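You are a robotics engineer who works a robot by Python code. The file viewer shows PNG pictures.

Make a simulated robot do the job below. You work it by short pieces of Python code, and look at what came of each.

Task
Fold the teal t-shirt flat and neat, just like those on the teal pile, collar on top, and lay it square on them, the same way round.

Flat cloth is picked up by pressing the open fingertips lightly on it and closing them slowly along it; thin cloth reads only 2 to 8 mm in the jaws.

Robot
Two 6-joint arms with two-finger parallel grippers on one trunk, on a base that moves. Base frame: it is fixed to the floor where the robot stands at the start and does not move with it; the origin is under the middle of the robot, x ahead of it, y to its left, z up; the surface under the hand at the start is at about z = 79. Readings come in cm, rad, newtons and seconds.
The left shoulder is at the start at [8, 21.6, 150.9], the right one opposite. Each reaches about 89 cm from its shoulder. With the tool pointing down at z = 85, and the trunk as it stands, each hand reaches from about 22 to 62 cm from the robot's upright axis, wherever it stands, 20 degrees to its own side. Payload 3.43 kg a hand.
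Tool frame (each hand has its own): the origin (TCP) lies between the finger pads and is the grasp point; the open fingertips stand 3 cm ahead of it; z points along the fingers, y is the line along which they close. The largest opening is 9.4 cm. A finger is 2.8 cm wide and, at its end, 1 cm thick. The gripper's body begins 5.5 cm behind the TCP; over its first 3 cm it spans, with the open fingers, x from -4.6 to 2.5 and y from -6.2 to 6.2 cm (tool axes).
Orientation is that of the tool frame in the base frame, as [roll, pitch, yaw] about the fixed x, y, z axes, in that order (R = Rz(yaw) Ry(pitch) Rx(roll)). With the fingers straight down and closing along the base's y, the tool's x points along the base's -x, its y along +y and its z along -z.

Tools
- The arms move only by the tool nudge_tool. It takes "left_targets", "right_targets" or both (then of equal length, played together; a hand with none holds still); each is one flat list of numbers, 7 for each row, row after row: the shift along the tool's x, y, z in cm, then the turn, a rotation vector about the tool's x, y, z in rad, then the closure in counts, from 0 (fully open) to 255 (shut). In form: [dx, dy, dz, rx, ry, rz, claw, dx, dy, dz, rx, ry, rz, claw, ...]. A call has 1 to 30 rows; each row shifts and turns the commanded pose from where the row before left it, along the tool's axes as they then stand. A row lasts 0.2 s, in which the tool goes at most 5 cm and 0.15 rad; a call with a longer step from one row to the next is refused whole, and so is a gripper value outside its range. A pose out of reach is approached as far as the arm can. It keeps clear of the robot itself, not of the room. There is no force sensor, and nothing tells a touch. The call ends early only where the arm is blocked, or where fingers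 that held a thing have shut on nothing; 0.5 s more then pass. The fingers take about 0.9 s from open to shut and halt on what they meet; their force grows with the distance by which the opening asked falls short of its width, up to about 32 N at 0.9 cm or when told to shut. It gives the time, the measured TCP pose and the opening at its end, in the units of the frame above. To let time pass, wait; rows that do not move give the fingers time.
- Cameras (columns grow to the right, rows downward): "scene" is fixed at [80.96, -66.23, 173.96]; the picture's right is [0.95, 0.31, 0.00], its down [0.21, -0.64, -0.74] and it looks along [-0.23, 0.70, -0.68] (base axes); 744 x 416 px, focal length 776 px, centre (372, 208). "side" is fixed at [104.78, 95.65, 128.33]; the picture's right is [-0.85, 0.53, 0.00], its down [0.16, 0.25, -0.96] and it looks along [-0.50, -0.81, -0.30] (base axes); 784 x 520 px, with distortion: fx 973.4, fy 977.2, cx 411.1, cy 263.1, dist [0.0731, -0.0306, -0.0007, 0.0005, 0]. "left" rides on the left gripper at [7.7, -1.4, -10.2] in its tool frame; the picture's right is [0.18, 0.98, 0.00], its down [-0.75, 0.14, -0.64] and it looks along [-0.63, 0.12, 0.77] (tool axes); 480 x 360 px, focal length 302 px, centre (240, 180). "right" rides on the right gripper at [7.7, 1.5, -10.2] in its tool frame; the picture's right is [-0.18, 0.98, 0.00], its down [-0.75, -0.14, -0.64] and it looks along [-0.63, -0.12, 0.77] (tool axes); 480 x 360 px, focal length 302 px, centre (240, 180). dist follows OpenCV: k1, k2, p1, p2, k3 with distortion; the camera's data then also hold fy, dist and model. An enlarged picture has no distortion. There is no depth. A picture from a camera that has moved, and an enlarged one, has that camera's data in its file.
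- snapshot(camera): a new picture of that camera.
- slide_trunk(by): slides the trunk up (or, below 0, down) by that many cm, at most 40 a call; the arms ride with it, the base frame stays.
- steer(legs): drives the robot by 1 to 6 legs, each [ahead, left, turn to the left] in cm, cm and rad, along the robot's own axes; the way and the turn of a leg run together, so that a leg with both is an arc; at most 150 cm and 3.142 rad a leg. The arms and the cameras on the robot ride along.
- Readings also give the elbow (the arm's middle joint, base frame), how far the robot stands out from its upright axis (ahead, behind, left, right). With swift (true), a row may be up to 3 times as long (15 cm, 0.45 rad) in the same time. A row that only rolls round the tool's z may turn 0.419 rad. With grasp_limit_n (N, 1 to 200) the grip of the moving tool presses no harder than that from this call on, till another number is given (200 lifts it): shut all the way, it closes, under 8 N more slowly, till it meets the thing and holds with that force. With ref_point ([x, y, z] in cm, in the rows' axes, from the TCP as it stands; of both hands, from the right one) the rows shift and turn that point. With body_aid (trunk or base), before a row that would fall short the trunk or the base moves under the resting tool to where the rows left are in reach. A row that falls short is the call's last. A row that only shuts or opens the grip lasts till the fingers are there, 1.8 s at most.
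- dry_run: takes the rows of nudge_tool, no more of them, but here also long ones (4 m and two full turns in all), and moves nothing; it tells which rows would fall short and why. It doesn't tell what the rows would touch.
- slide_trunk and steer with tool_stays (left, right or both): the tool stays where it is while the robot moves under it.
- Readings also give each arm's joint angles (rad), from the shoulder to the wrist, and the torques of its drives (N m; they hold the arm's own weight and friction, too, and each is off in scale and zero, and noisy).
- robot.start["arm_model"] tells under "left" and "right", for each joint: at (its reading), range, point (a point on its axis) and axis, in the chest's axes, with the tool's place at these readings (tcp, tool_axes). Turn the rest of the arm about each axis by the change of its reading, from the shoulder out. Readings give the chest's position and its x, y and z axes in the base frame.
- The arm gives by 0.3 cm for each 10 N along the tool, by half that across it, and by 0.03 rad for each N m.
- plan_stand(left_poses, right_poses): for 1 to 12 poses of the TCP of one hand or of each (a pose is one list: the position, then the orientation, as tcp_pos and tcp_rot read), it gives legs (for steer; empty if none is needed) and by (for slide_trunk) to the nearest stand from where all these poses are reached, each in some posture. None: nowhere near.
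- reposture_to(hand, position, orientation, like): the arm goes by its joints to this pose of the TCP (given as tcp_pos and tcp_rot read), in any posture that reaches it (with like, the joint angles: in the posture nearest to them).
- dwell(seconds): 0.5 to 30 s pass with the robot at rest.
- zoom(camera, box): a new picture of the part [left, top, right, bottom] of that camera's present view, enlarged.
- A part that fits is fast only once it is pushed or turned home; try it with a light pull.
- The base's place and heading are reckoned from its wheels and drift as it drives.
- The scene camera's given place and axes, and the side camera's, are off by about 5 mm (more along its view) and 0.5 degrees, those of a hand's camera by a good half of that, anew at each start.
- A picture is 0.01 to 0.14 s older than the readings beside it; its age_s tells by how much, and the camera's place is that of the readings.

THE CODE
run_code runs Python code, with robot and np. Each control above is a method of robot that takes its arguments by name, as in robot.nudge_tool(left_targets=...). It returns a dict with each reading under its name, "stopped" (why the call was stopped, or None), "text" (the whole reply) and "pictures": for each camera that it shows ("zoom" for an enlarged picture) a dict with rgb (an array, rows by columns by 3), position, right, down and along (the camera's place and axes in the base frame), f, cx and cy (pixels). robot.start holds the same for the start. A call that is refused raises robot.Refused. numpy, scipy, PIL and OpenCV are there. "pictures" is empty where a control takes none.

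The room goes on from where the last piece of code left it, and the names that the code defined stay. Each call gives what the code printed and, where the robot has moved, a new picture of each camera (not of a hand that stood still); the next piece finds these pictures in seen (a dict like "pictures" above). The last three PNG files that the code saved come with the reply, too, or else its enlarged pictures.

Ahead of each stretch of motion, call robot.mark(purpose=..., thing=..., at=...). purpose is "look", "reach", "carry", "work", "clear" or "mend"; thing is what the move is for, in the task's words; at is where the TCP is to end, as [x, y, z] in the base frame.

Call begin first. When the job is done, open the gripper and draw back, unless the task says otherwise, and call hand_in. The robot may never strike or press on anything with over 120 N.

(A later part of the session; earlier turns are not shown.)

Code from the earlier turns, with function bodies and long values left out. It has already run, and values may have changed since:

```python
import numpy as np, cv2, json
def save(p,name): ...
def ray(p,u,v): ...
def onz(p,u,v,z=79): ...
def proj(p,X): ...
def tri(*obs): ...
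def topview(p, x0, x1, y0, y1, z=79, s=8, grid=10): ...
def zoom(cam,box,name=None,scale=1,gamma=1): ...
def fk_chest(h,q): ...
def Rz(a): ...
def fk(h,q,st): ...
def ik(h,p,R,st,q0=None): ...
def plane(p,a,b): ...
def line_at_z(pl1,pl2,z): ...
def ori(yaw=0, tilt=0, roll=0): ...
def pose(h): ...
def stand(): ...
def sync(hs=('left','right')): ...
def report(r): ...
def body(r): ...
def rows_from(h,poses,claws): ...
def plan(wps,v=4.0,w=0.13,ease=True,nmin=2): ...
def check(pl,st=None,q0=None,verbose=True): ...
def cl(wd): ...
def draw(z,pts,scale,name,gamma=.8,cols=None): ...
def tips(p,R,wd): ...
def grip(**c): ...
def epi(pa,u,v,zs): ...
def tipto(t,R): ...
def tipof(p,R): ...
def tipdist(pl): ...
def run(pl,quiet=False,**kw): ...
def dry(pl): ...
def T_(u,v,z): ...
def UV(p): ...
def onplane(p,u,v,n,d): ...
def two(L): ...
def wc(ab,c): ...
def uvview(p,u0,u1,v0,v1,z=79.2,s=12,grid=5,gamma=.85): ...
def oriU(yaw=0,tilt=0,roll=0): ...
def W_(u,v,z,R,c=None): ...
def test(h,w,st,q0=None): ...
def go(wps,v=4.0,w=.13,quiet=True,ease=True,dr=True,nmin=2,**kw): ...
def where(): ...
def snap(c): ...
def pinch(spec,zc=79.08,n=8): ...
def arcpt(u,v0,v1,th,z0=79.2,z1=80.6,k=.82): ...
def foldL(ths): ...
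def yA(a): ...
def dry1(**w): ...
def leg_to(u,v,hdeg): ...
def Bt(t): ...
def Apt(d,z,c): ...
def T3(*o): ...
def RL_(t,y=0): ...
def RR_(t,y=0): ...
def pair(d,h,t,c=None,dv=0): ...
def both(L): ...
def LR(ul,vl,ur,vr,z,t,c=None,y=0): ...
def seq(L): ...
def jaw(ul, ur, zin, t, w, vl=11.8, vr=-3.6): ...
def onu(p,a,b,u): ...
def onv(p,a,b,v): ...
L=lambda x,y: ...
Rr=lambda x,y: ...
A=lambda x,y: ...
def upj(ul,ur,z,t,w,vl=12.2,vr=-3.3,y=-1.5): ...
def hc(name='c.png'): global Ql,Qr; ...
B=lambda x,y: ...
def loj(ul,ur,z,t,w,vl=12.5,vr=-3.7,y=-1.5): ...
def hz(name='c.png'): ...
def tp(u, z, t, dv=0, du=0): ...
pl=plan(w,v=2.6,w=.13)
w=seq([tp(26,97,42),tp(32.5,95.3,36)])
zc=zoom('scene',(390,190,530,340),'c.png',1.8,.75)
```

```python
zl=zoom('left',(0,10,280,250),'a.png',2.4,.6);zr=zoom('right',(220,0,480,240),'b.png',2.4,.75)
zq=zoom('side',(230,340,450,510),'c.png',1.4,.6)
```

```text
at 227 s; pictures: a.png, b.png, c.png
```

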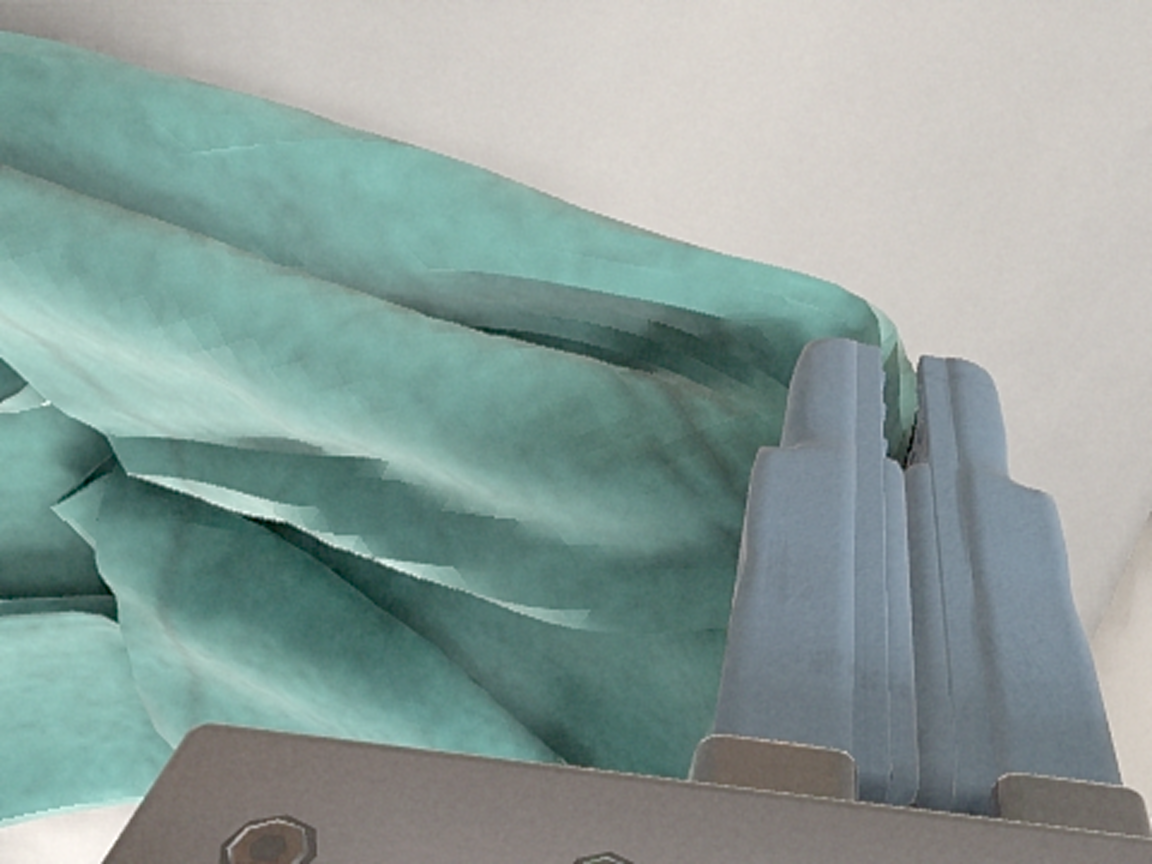

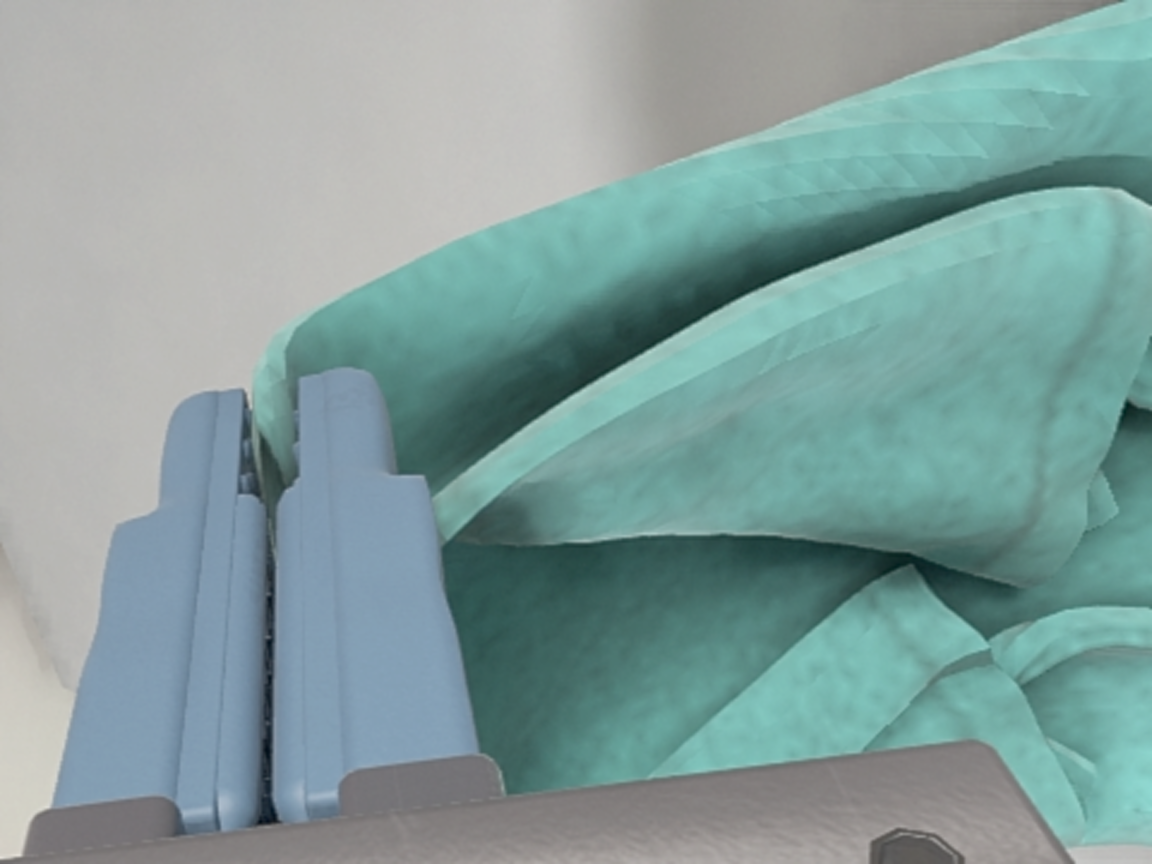

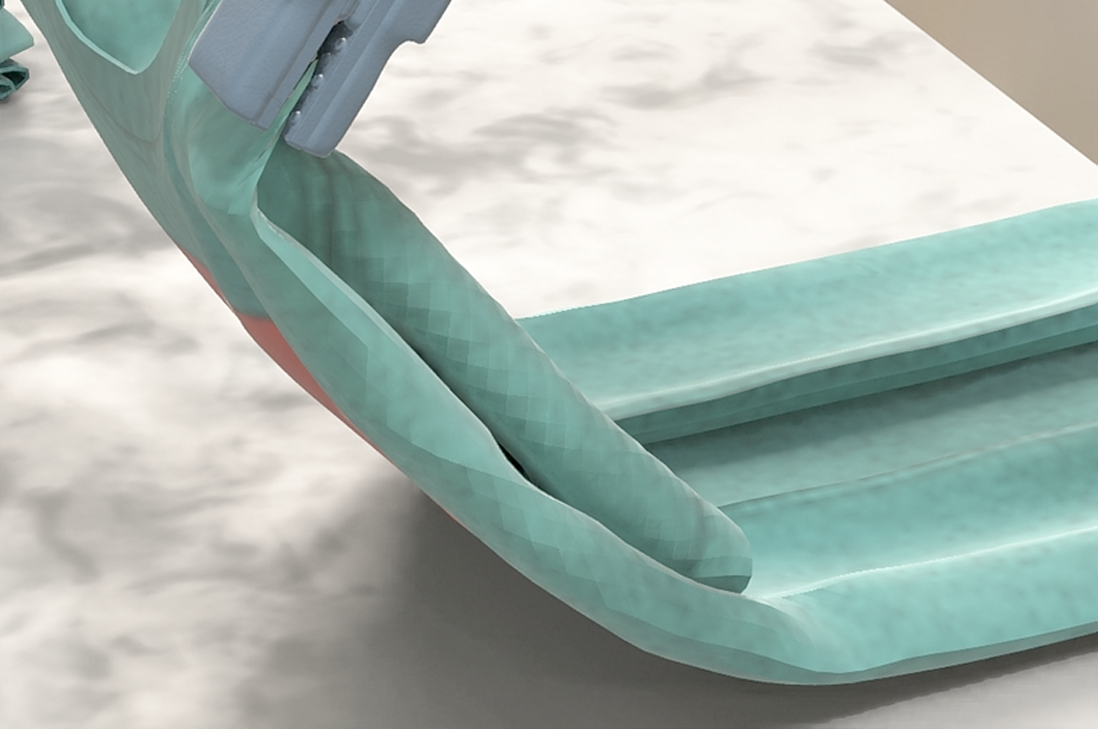

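```python
print('R flap inner',T3(A(467,410),B(385,152)),T3(A(478,394),B(387,185)))
print('L flap inner',T3(A(640,203),B(557,265)))
print('R outer',[onv(*A(*q),-5.3) for q in[(367,590),(380,632),(455,620)]])
print('L outer',[onv(*B(*q),13.6) for q in[(738,518),(745,560),(615,480)]], UV(onz(*B(615,480),79)),UV(onz(*A(455,620),79)))
print('R side line',[UV(onz(*A(*q),79.3)) for q in[(455,620),(850,748)]],UV(onz(zc,300/1.8,680/1.8,79.3)))
print('L side line',[UV(onz(*B(*q),79.3)) for q in[(600,478),(0,640)]],UV(onz(zq,860/1.4,680/1.4,79.3)))
```

```text
R flap inner (array([-3.12,  1.4 , 78.38]), [0.2, 0.2]) (array([-2.99,  2.01, 78.17]), [0.43, 0.43])
L flap inner (array([-1.91,  8.54, 79.63]), [0.24, 0.24])
R outer [array([-2.17, -5.3 , 79.25]), array([-1.97, -5.3 , 77.83]), array([ 0.22, -5.3 , 79.27])]
L outer [array([-1.91, 13.6 , 77.15]), array([-2.1 , 13.6 , 76.33]), array([ 0.61, 13.6 , 78.45])] [ 1.22 14.42 79.  ] [ 0.08 -5.1  79.  ]
R side line [array([ 0.24, -5.32, 79.3 ]), array([10.51, -5.06, 79.3 ])] [19.64 -4.59 79.3 ]
L side line [array([ 1.73, 14.72, 79.3 ]), array([12.84, 14.9 , 79.3 ])] [19.67 14.52 79.3 ]
at 227 s; pictures: none, as the robot has not moved
```

```python
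w=seq([tp(26.5,97.8,41),tp(20,99.8,46),tp(14,98.4,50),tp(9.8,95.3,55)])
go(w,v=2.2)
where()
zd=zoom('side',(280,240,660,520),'b.png',1.3,.7)
zs=zoom('scene',(220,120,520,370),'a.png',1.3,.8)
im=uvview(zs,-8,30,-12,20,z=80.2,s=22,grid=2)
im2=uvview(zd,-8,30,-12,20,z=80.2,s=22,grid=2)
save(np.hstack([im,im2]),'c.png')
```

```text
left tip [ 9.86 12.79 95.33] w 0.38 err [-0.03  0.03  0.04] tau [0.08, 9.53, 0.11, 7.01]
right tip [ 9.7  -3.43 95.31] w 0.56 err [0.01 0.01 0.01] tau [0.41, 9.62, 0.25, 6.5]
at 234 s; pictures: scene, right, left, side, b.png, a.png, c.png
```

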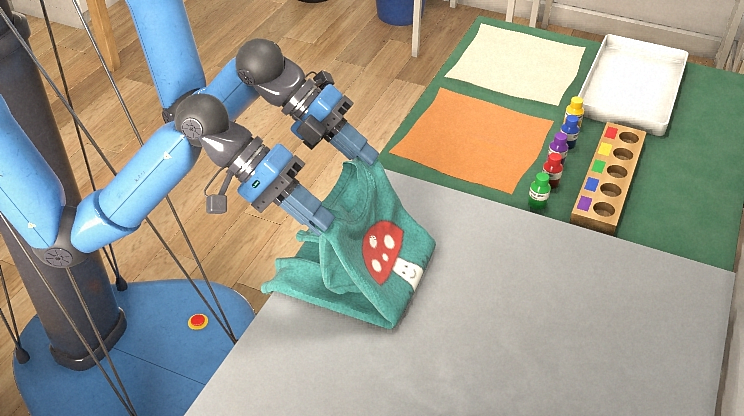

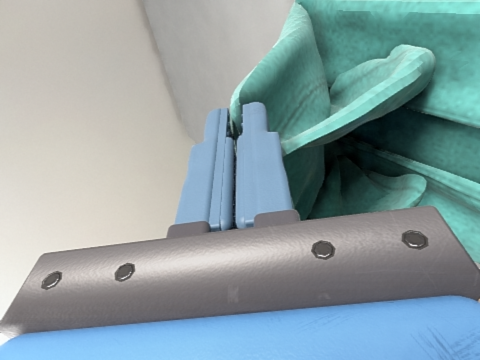

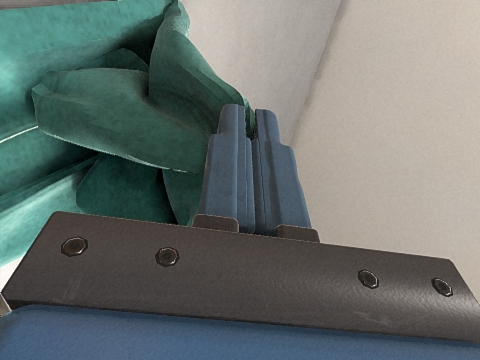

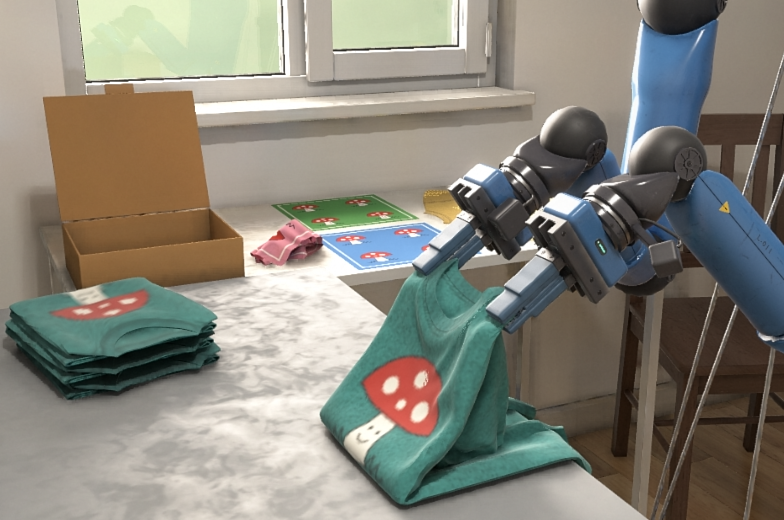

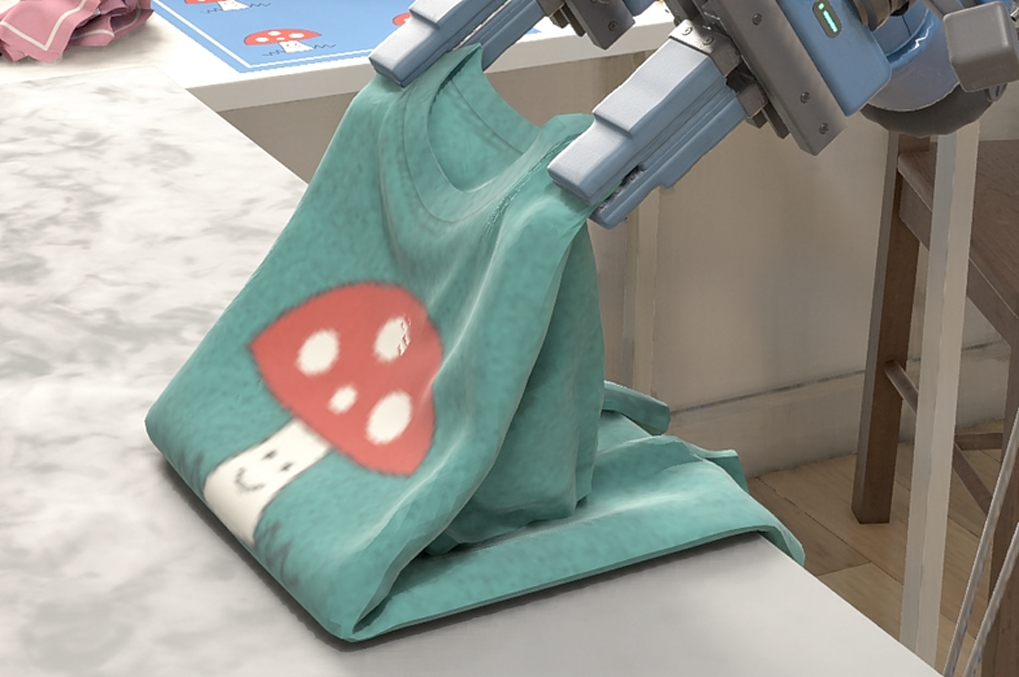

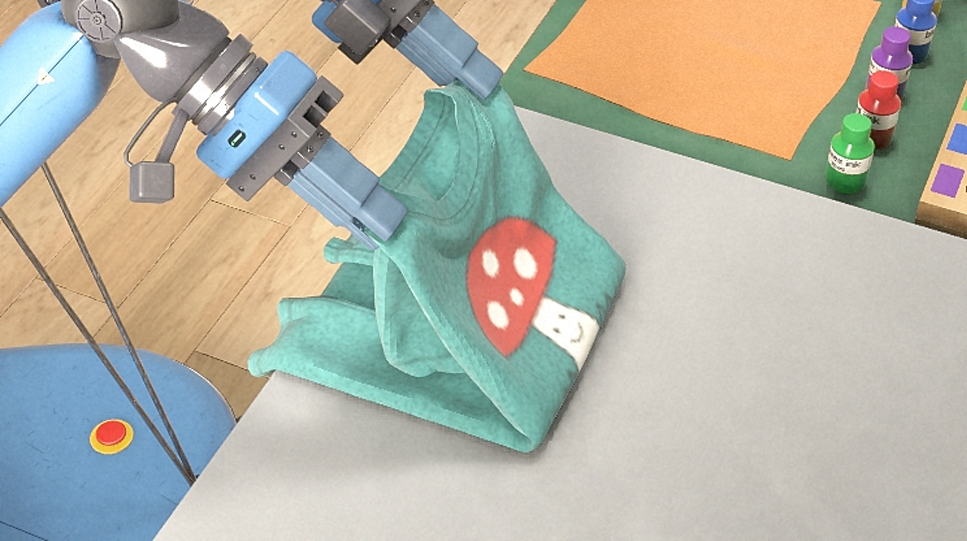

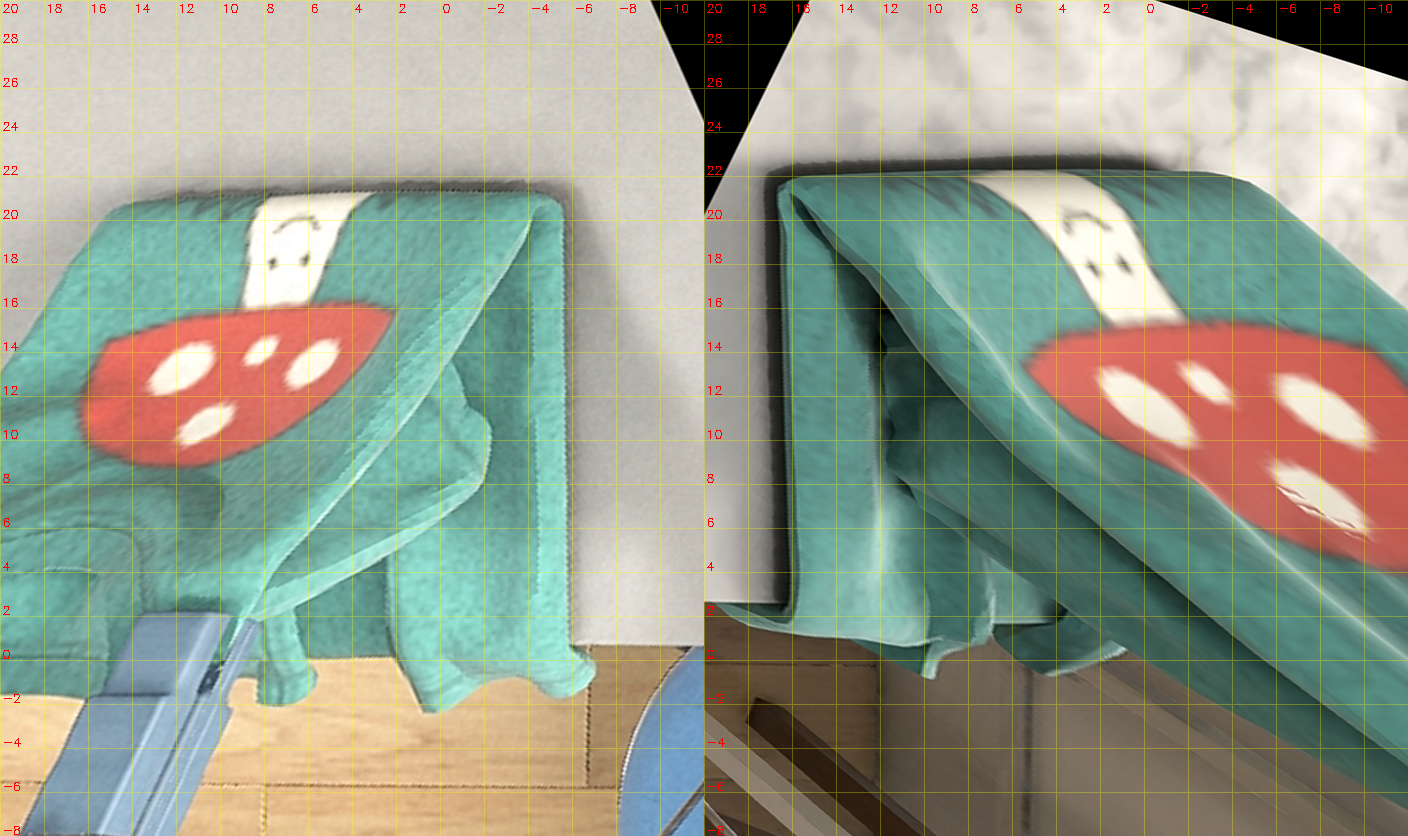

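```python
S_=lambda x,y:(zs,x/1.3,y/1.3);D_=lambda x,y:(zd,x/1.3,y/1.3)
pts={'stem/cap L':(S_(547,295),D_(331,448)),'stem/cap R':(S_(532,325),D_(297,417)),'eyeL':(S_(562,317),D_(287,467)),'eyeR':(S_(555,329),D_(271,454)),'smile':(S_(579,333),D_(246,489)),'cap L':(S_(557,239),D_(411,476)),'cap R':(S_(508,358),D_(248,345))}
for k,(a,b) in pts.items(): print(k,T3(a,b))
print('apex corners',onv(*S_(533,450),-4.8),onv(*D_(345,640),15))
za=zoom('scene',(370,230,450,320),'a.png',1.8,.75)
zb=zoom('side',(310,400,430,510),'b.png',1.3,.6)
```

```text
stem/cap L (array([17.36,  6.55, 83.04]), [0.22, 0.22])
stem/cap R (array([17.49,  3.29, 83.07]), [0.18, 0.18])
eyeL (array([18.98,  5.69, 82.15]), [0.26, 0.26])
eyeR (array([19.04,  4.3 , 82.18]), [0.33, 0.33])
smile (array([20.62,  5.33, 81.37]), [0.37, 0.37])
cap L (array([16.13, 11.61, 83.83]), [0.27, 0.27])
cap R (array([17.66, -1.59, 84.54]), [0.18, 0.18])
apex corners [20.87 -4.8  79.71] [20.99 15.   79.25]
at 237 s; pictures: a.png, b.png
```

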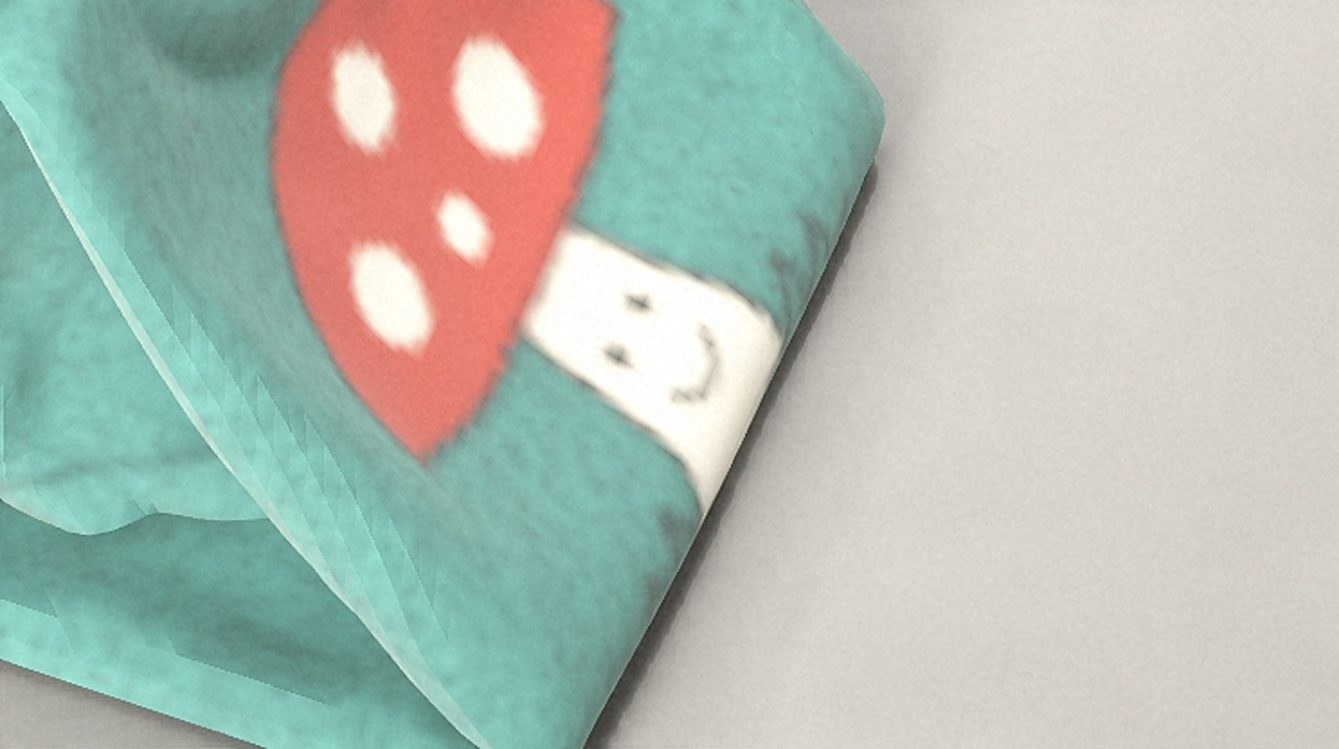

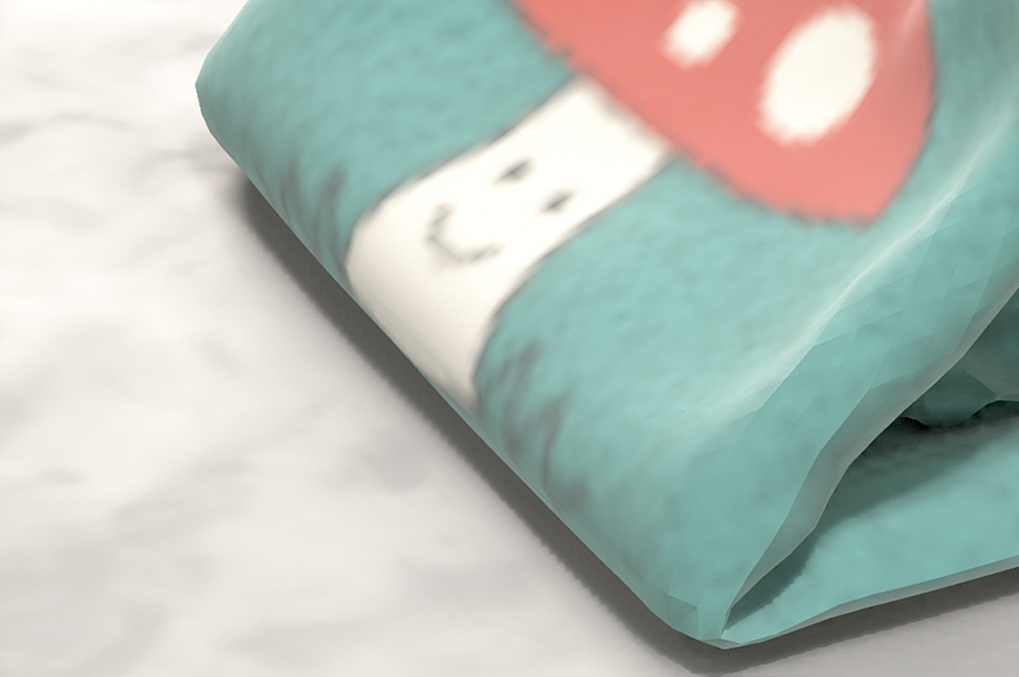

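```python
go(seq([tp(8.2,96.6,56)]),v=1.0)
def meas(box=(220,120,520,370)):
    global zd,zs
    zd=zoom('side',(280,240,660,520),'b.png',1.3,.7)
    zs=zoom('scene',box,'a.png',1.3,.8)
    im=uvview(zs,-8,26,-10,18,z=80.2,s=25,grid=2)
    im2=uvview(zd,-8,26,-10,18,z=80.2,s=25,grid=2)
    save(np.hstack([im,im2]),'c.png')
where();meas()
```

```text
left tip [ 8.27 12.74 96.57] w 0.38 err [-0.02  0.02 -0.02] tau [0.69, 9.51, 0.13, 6.65]
right tip [ 8.12 -3.52 96.56] w 0.56 err [ 0.02 -0.04 -0.03] tau [0.37, 9.6, 0.51, 5.81]
at 239 s; pictures: scene, right, left, side, b.png, a.png, c.png
```

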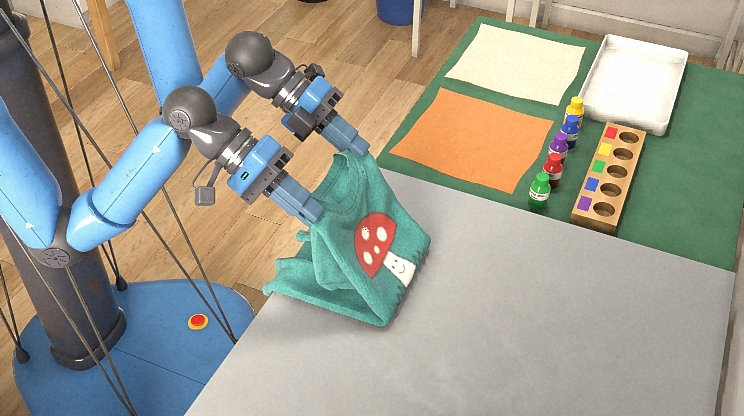

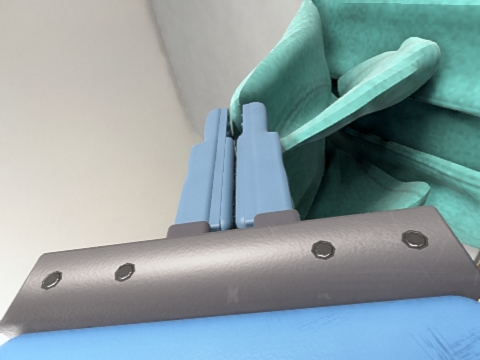

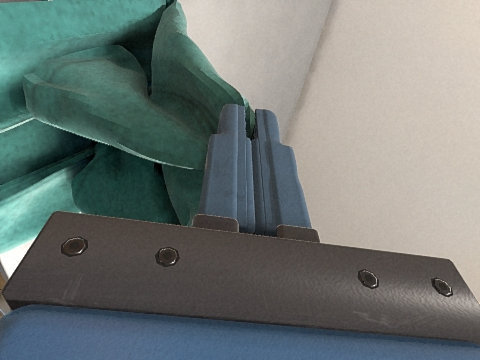

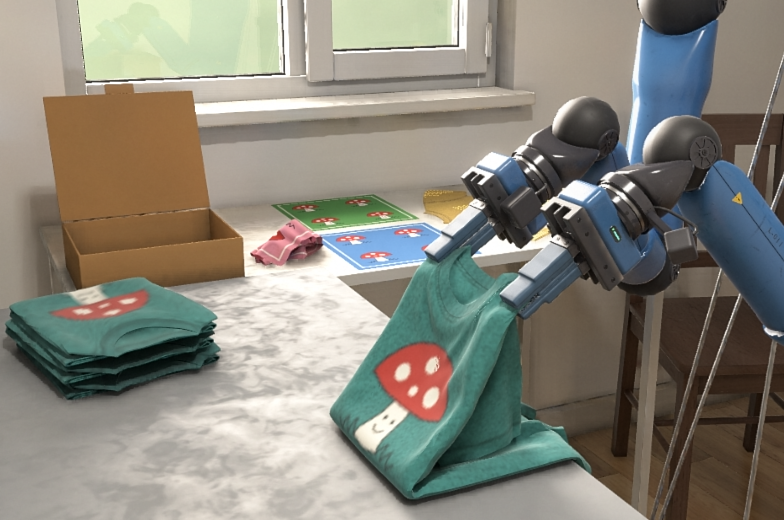

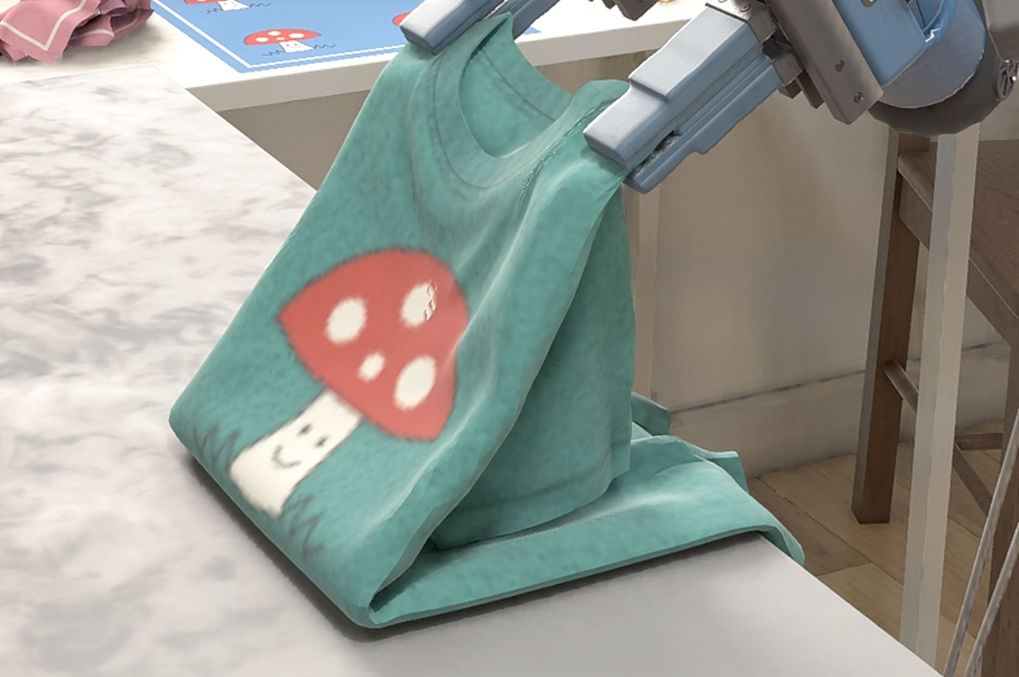

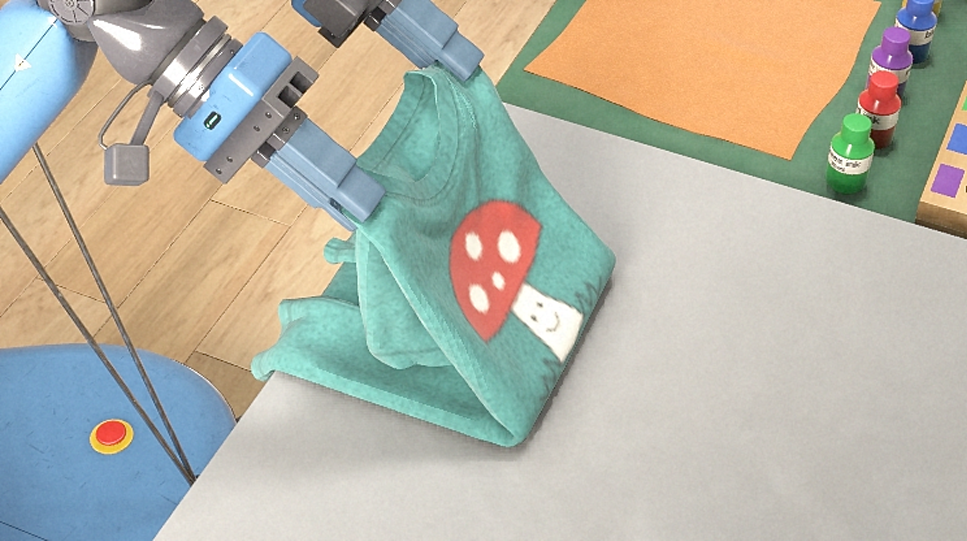

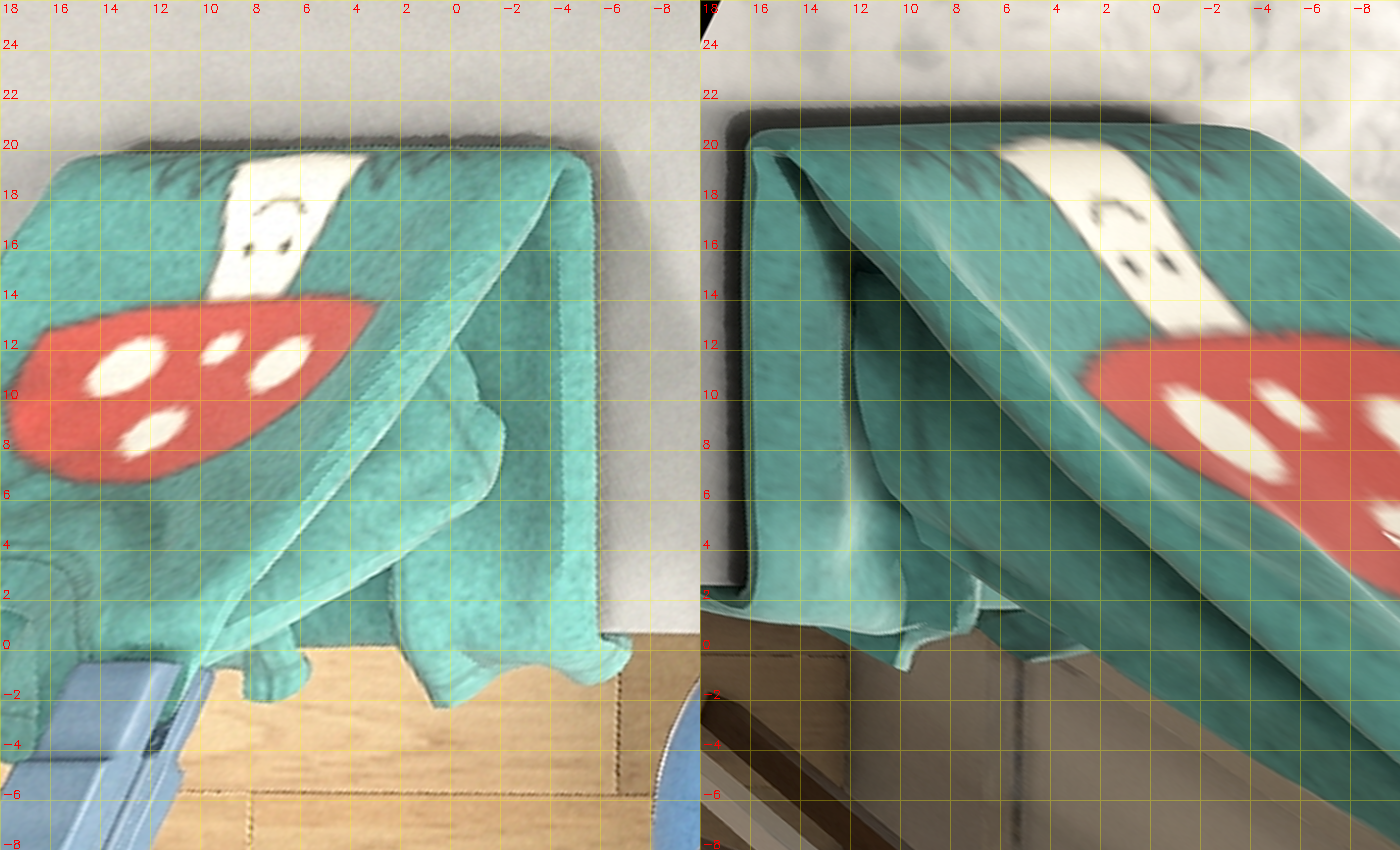

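```python
w=seq([tp(6.0,93.3,61),tp(3.1,89.3,67),tp(.6,85.3,73),tp(-.4,82.8,78)])
go(w,v=1.8)
where();meas((220,190,490,370))
```

```text
left tip [-0.35 12.58 82.73] w 0.38 err [-0.04  0.09 -0.06] tau [0.53, 0.36, 0.18, 8.75]
right tip [-0.53 -3.69 82.78] w 0.56 err [-0.03  0.01 -0.01] tau [-0.44, 2.14, 0.4, 7.76]
at 246 s; pictures: scene, right, left, side, b.png, a.png, c.png
```

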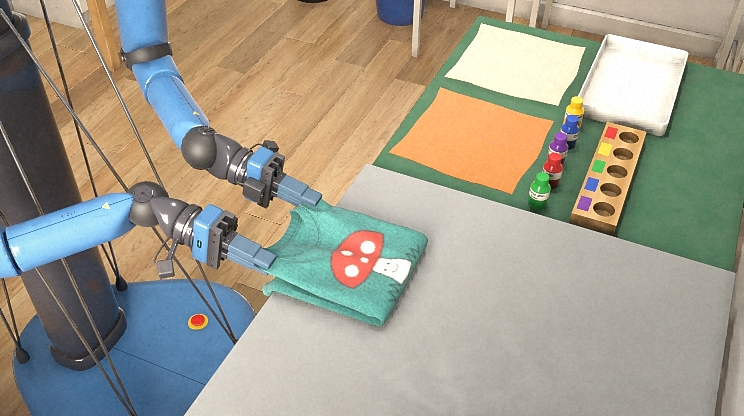

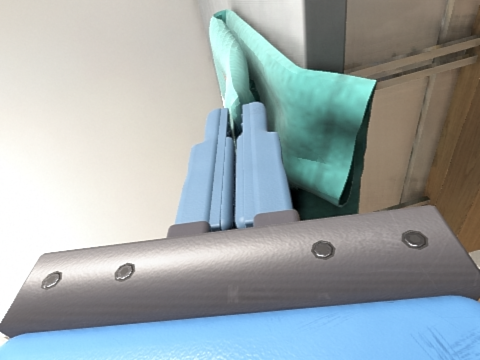

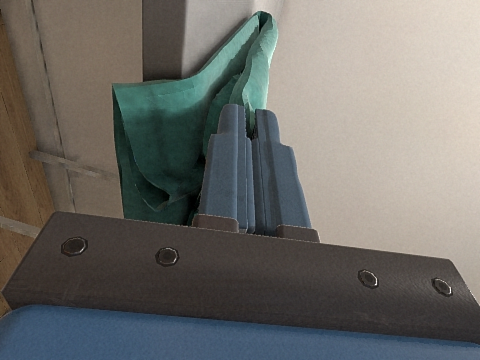

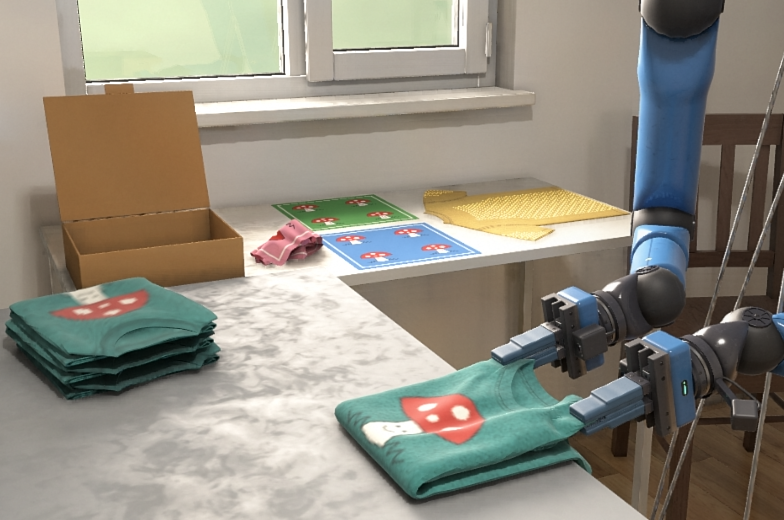

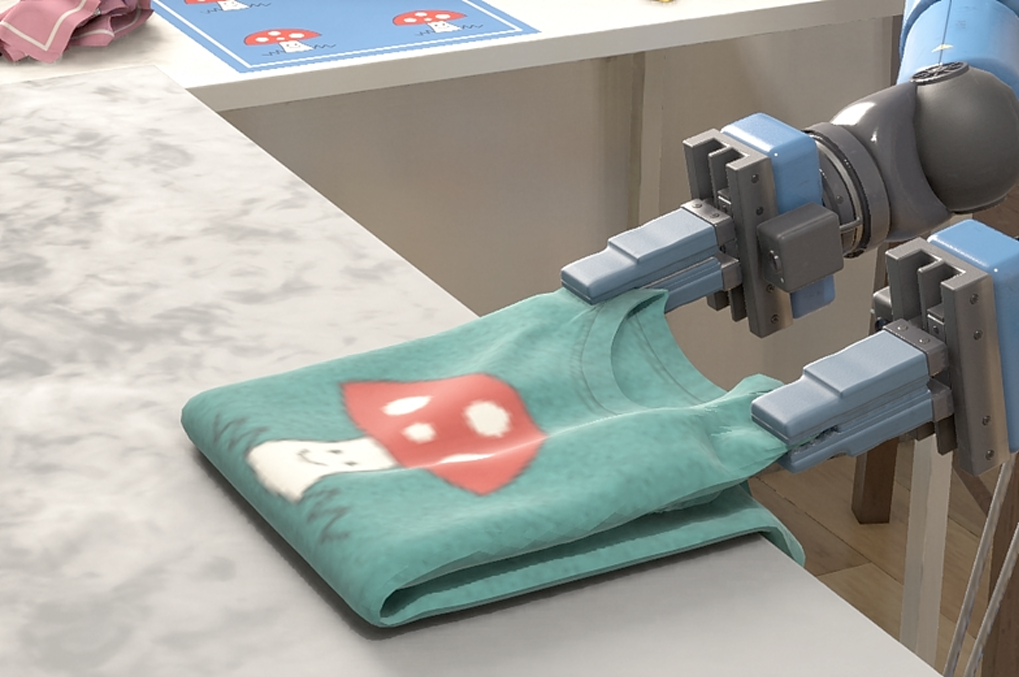

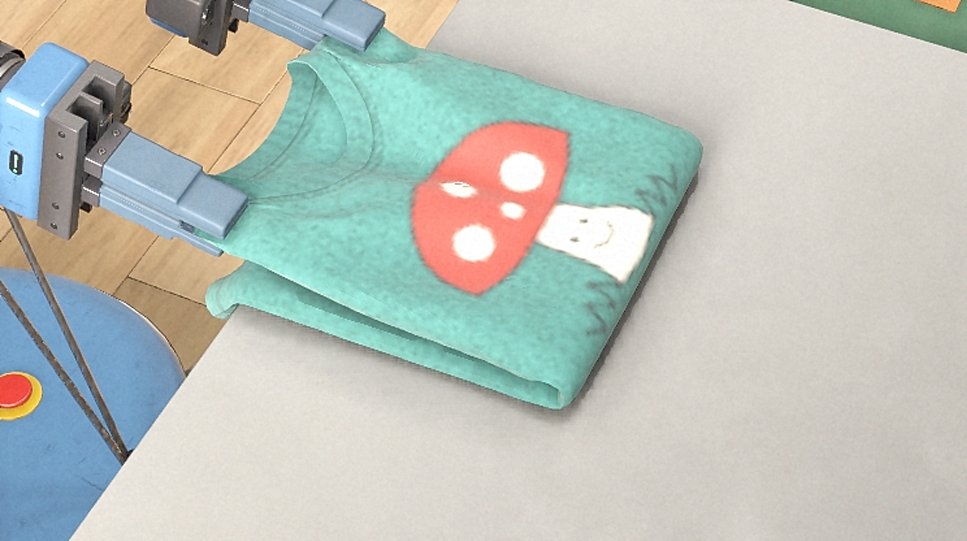

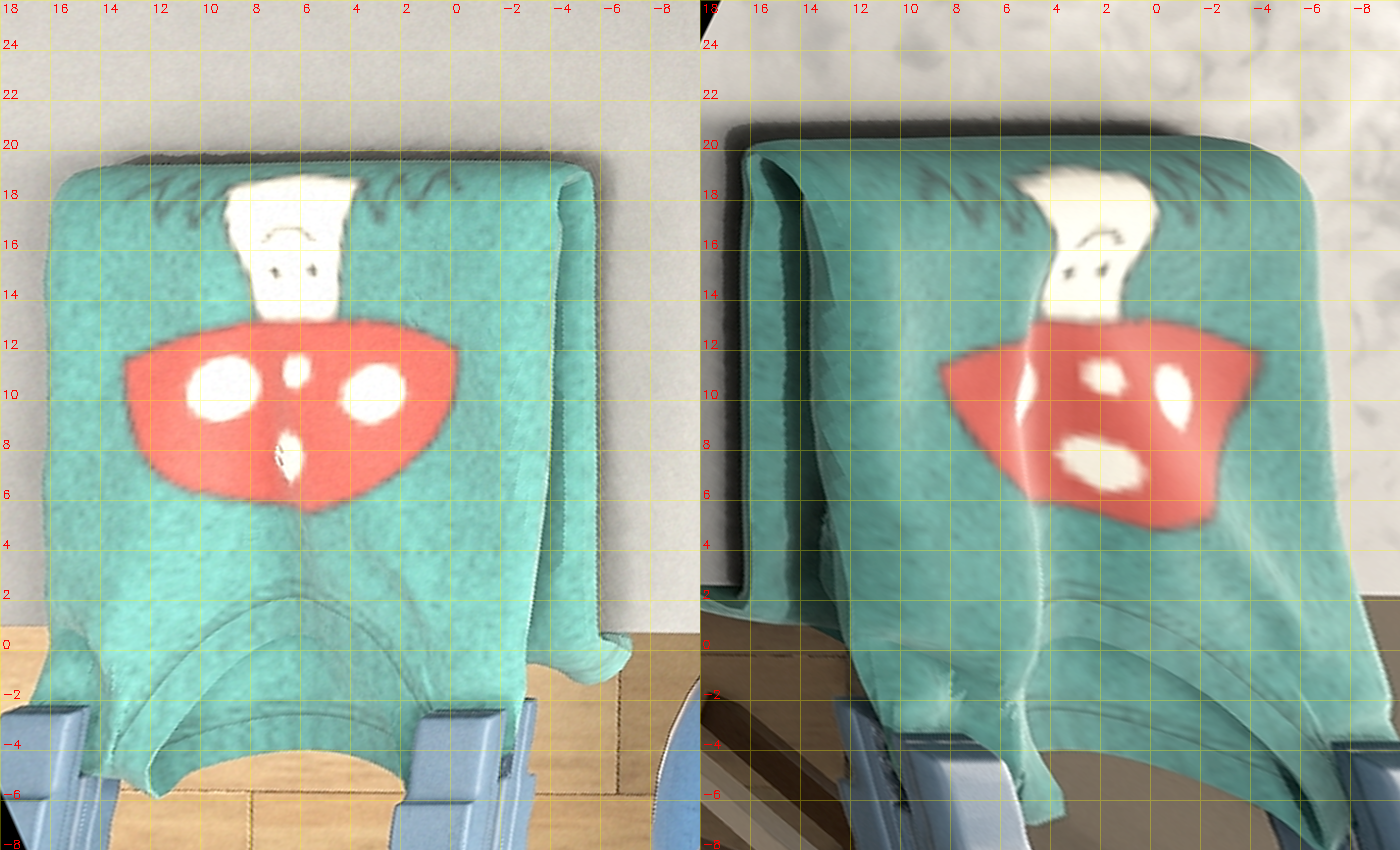

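```python
go(seq([loj(-.7,-.9,81.0,84,.3)]),v=1.0)
robot.mark(purpose='reach',thing='folded teal t-shirt',at=[float(x) for x in loj(-1,-1,79.5,88,.3)[0][0]])
go(seq([loj(-.7,-.9,80.9,84,2.8)]),v=.5,ease=False,dr=False)
w=seq([loj(-3.8,-4.0,80.6,86,4.5),loj(-4.8,-5.0,78,88,7),loj(-3.8,-3.8,74.8,88,8.8)])
pl=plan(w,v=1.6);check(pl)
go(w,v=1.6)
where()
zd=zoom('side',(300,340,660,520),'b.png',1.3,.7)
zs=zoom('scene',(220,190,490,370),'a.png',1.3,.8)
hc()
```

```text
left rows 6 worst 0.0 dq 0.1 min elbow z 90.4 qend [-0.81 -0.53  0.    1.88 -1.73 -0.83  0.27]
right rows 6 worst 0.0 dq 0.08 min elbow z 89.1 qend [-0.99 -0.42  0.    1.82 -1.64 -0.99  0.19]
arm gap 16.2
left tip [-3.71 12.57 79.2 ] w 8.82 err [-0.06  0.07  0.01] tau [-0.19, -0.96, 0.08, 8.26]
right tip [-3.62 -3.71 79.18] w 8.82 err [ 0.02 -0.01 -0.01] tau [-0.25, 0.99, 0.49, 7.29]
at 254 s; pictures: scene, right, left, side, b.png, a.png, c.png
```

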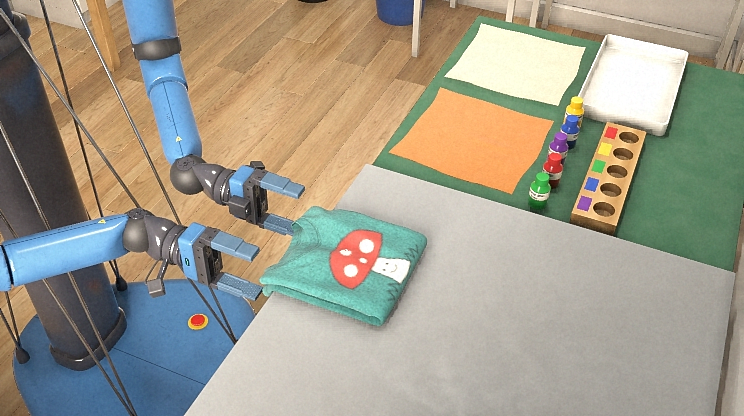

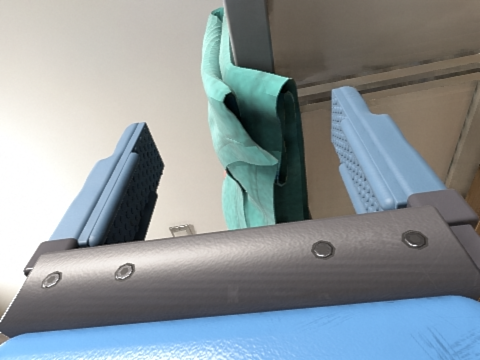

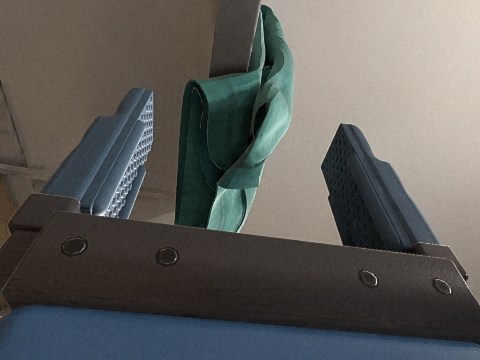

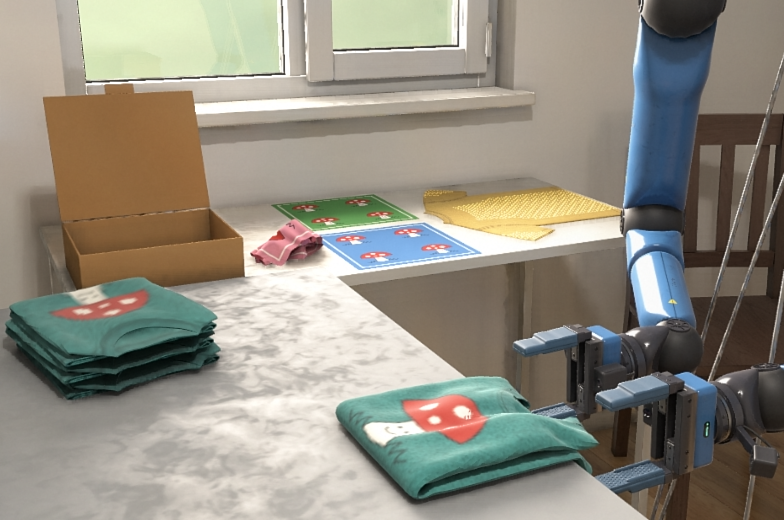

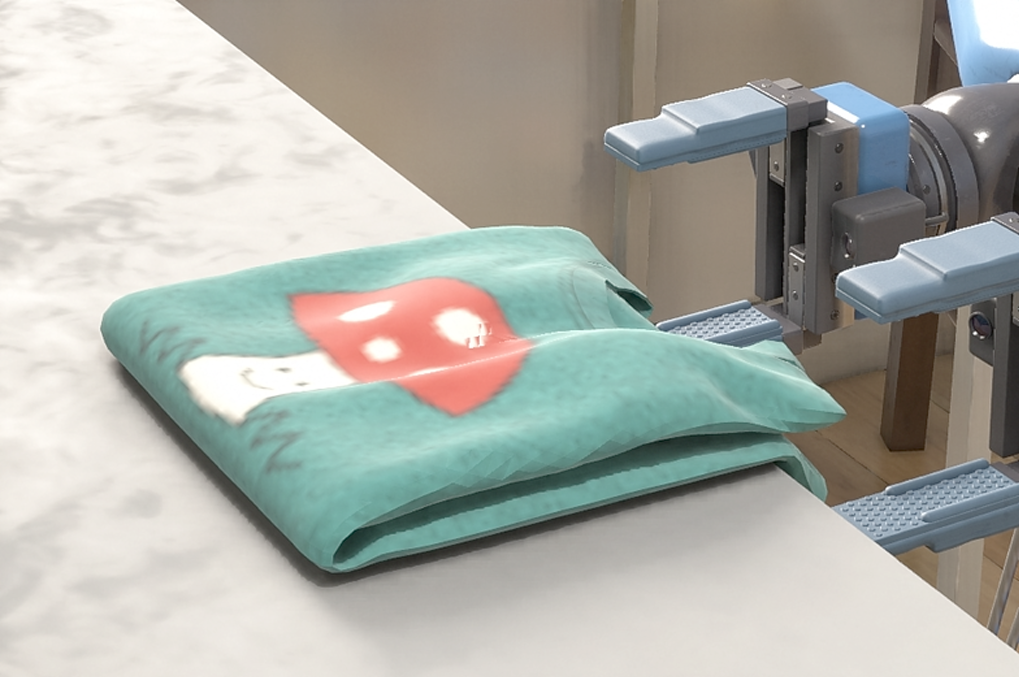

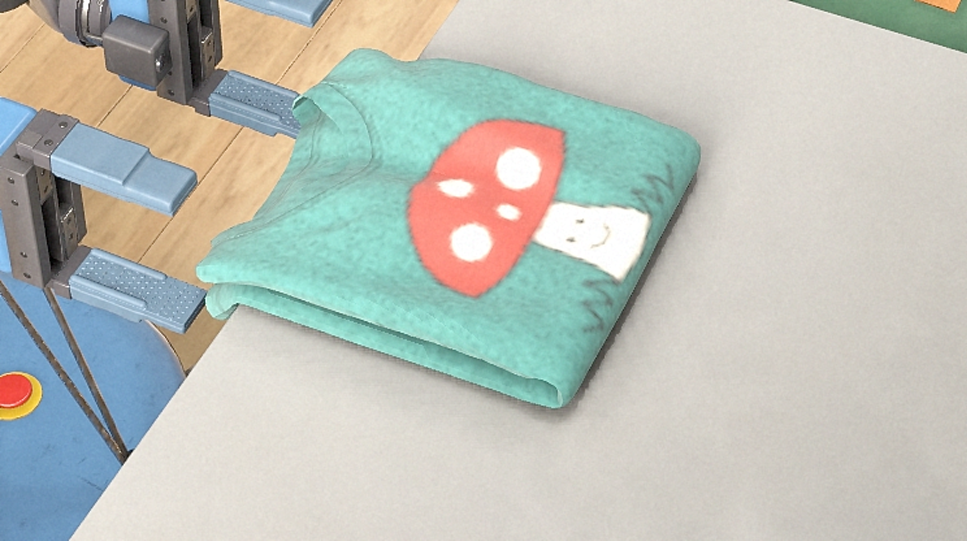

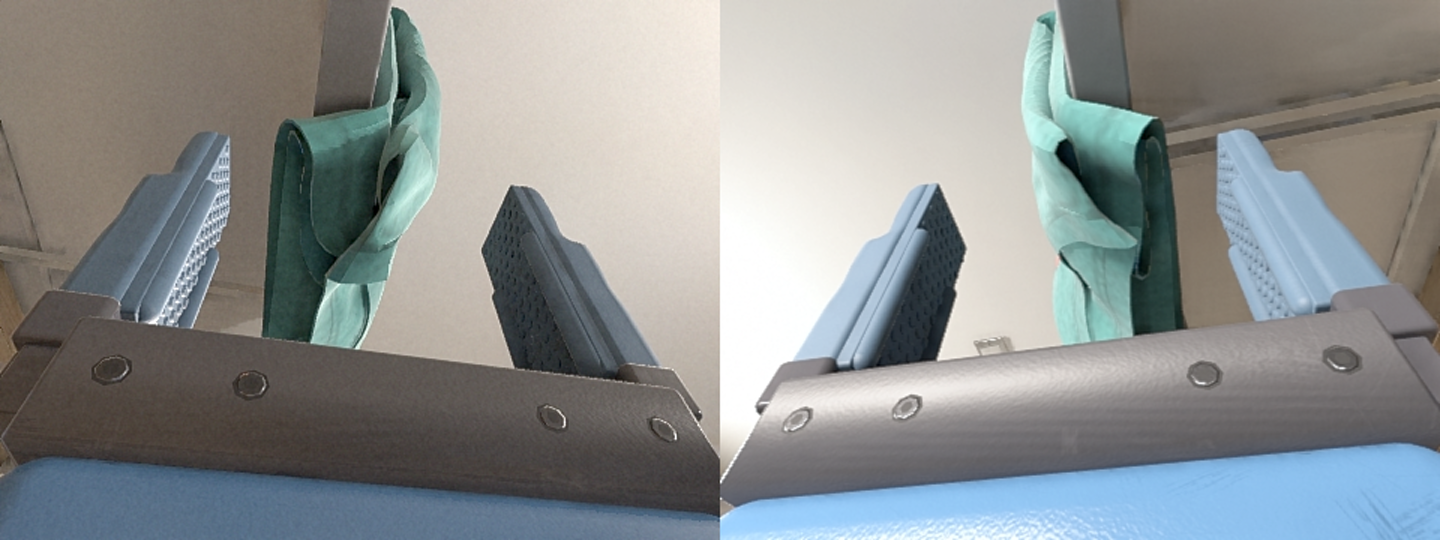

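```python
zl=zoom('left',(120,40,360,220));zr=zoom('right',(140,40,380,220));hz()
za=zoom('scene',(245,255,315,325),'a.png',1.8,.75)
zb=zoom('side',(540,410,630,500),'b.png',1.3,.6)
for k,(a,b) in {'small':(S_(509,213),D_(380,350)),'top spot':(S_(455,188),D_(462,326)),'R spot':(S_(471,242),D_(368,312)),'capL':(S_(565,131),D_(455,415)),'capR':(S_(475,296),D_(289,297)),'L spot':(S_(517,167),D_(435,372)),'eye':(S_(579,223),D_(302,383))}.items(): print(k,T3(a,b))
```

```text
small (array([11.92,  4.56, 81.53]), [0.26, 0.26])
top spot (array([ 8.54,  4.78, 81.89]), [0.23, 0.23])
R spot (array([10.97,  1.68, 81.66]), [0.25, 0.25])
capL (array([12.36, 11.18, 82.01]), [0.25, 0.25])
capR (array([12.75, -1.52, 81.36]), [0.33, 0.33])
L spot (array([11.11,  7.58, 81.86]), [0.36, 0.36])
eye (array([15.66,  5.51, 81.42]), [0.27, 0.27])
at 254 s; pictures: c.png, a.png, b.png
```

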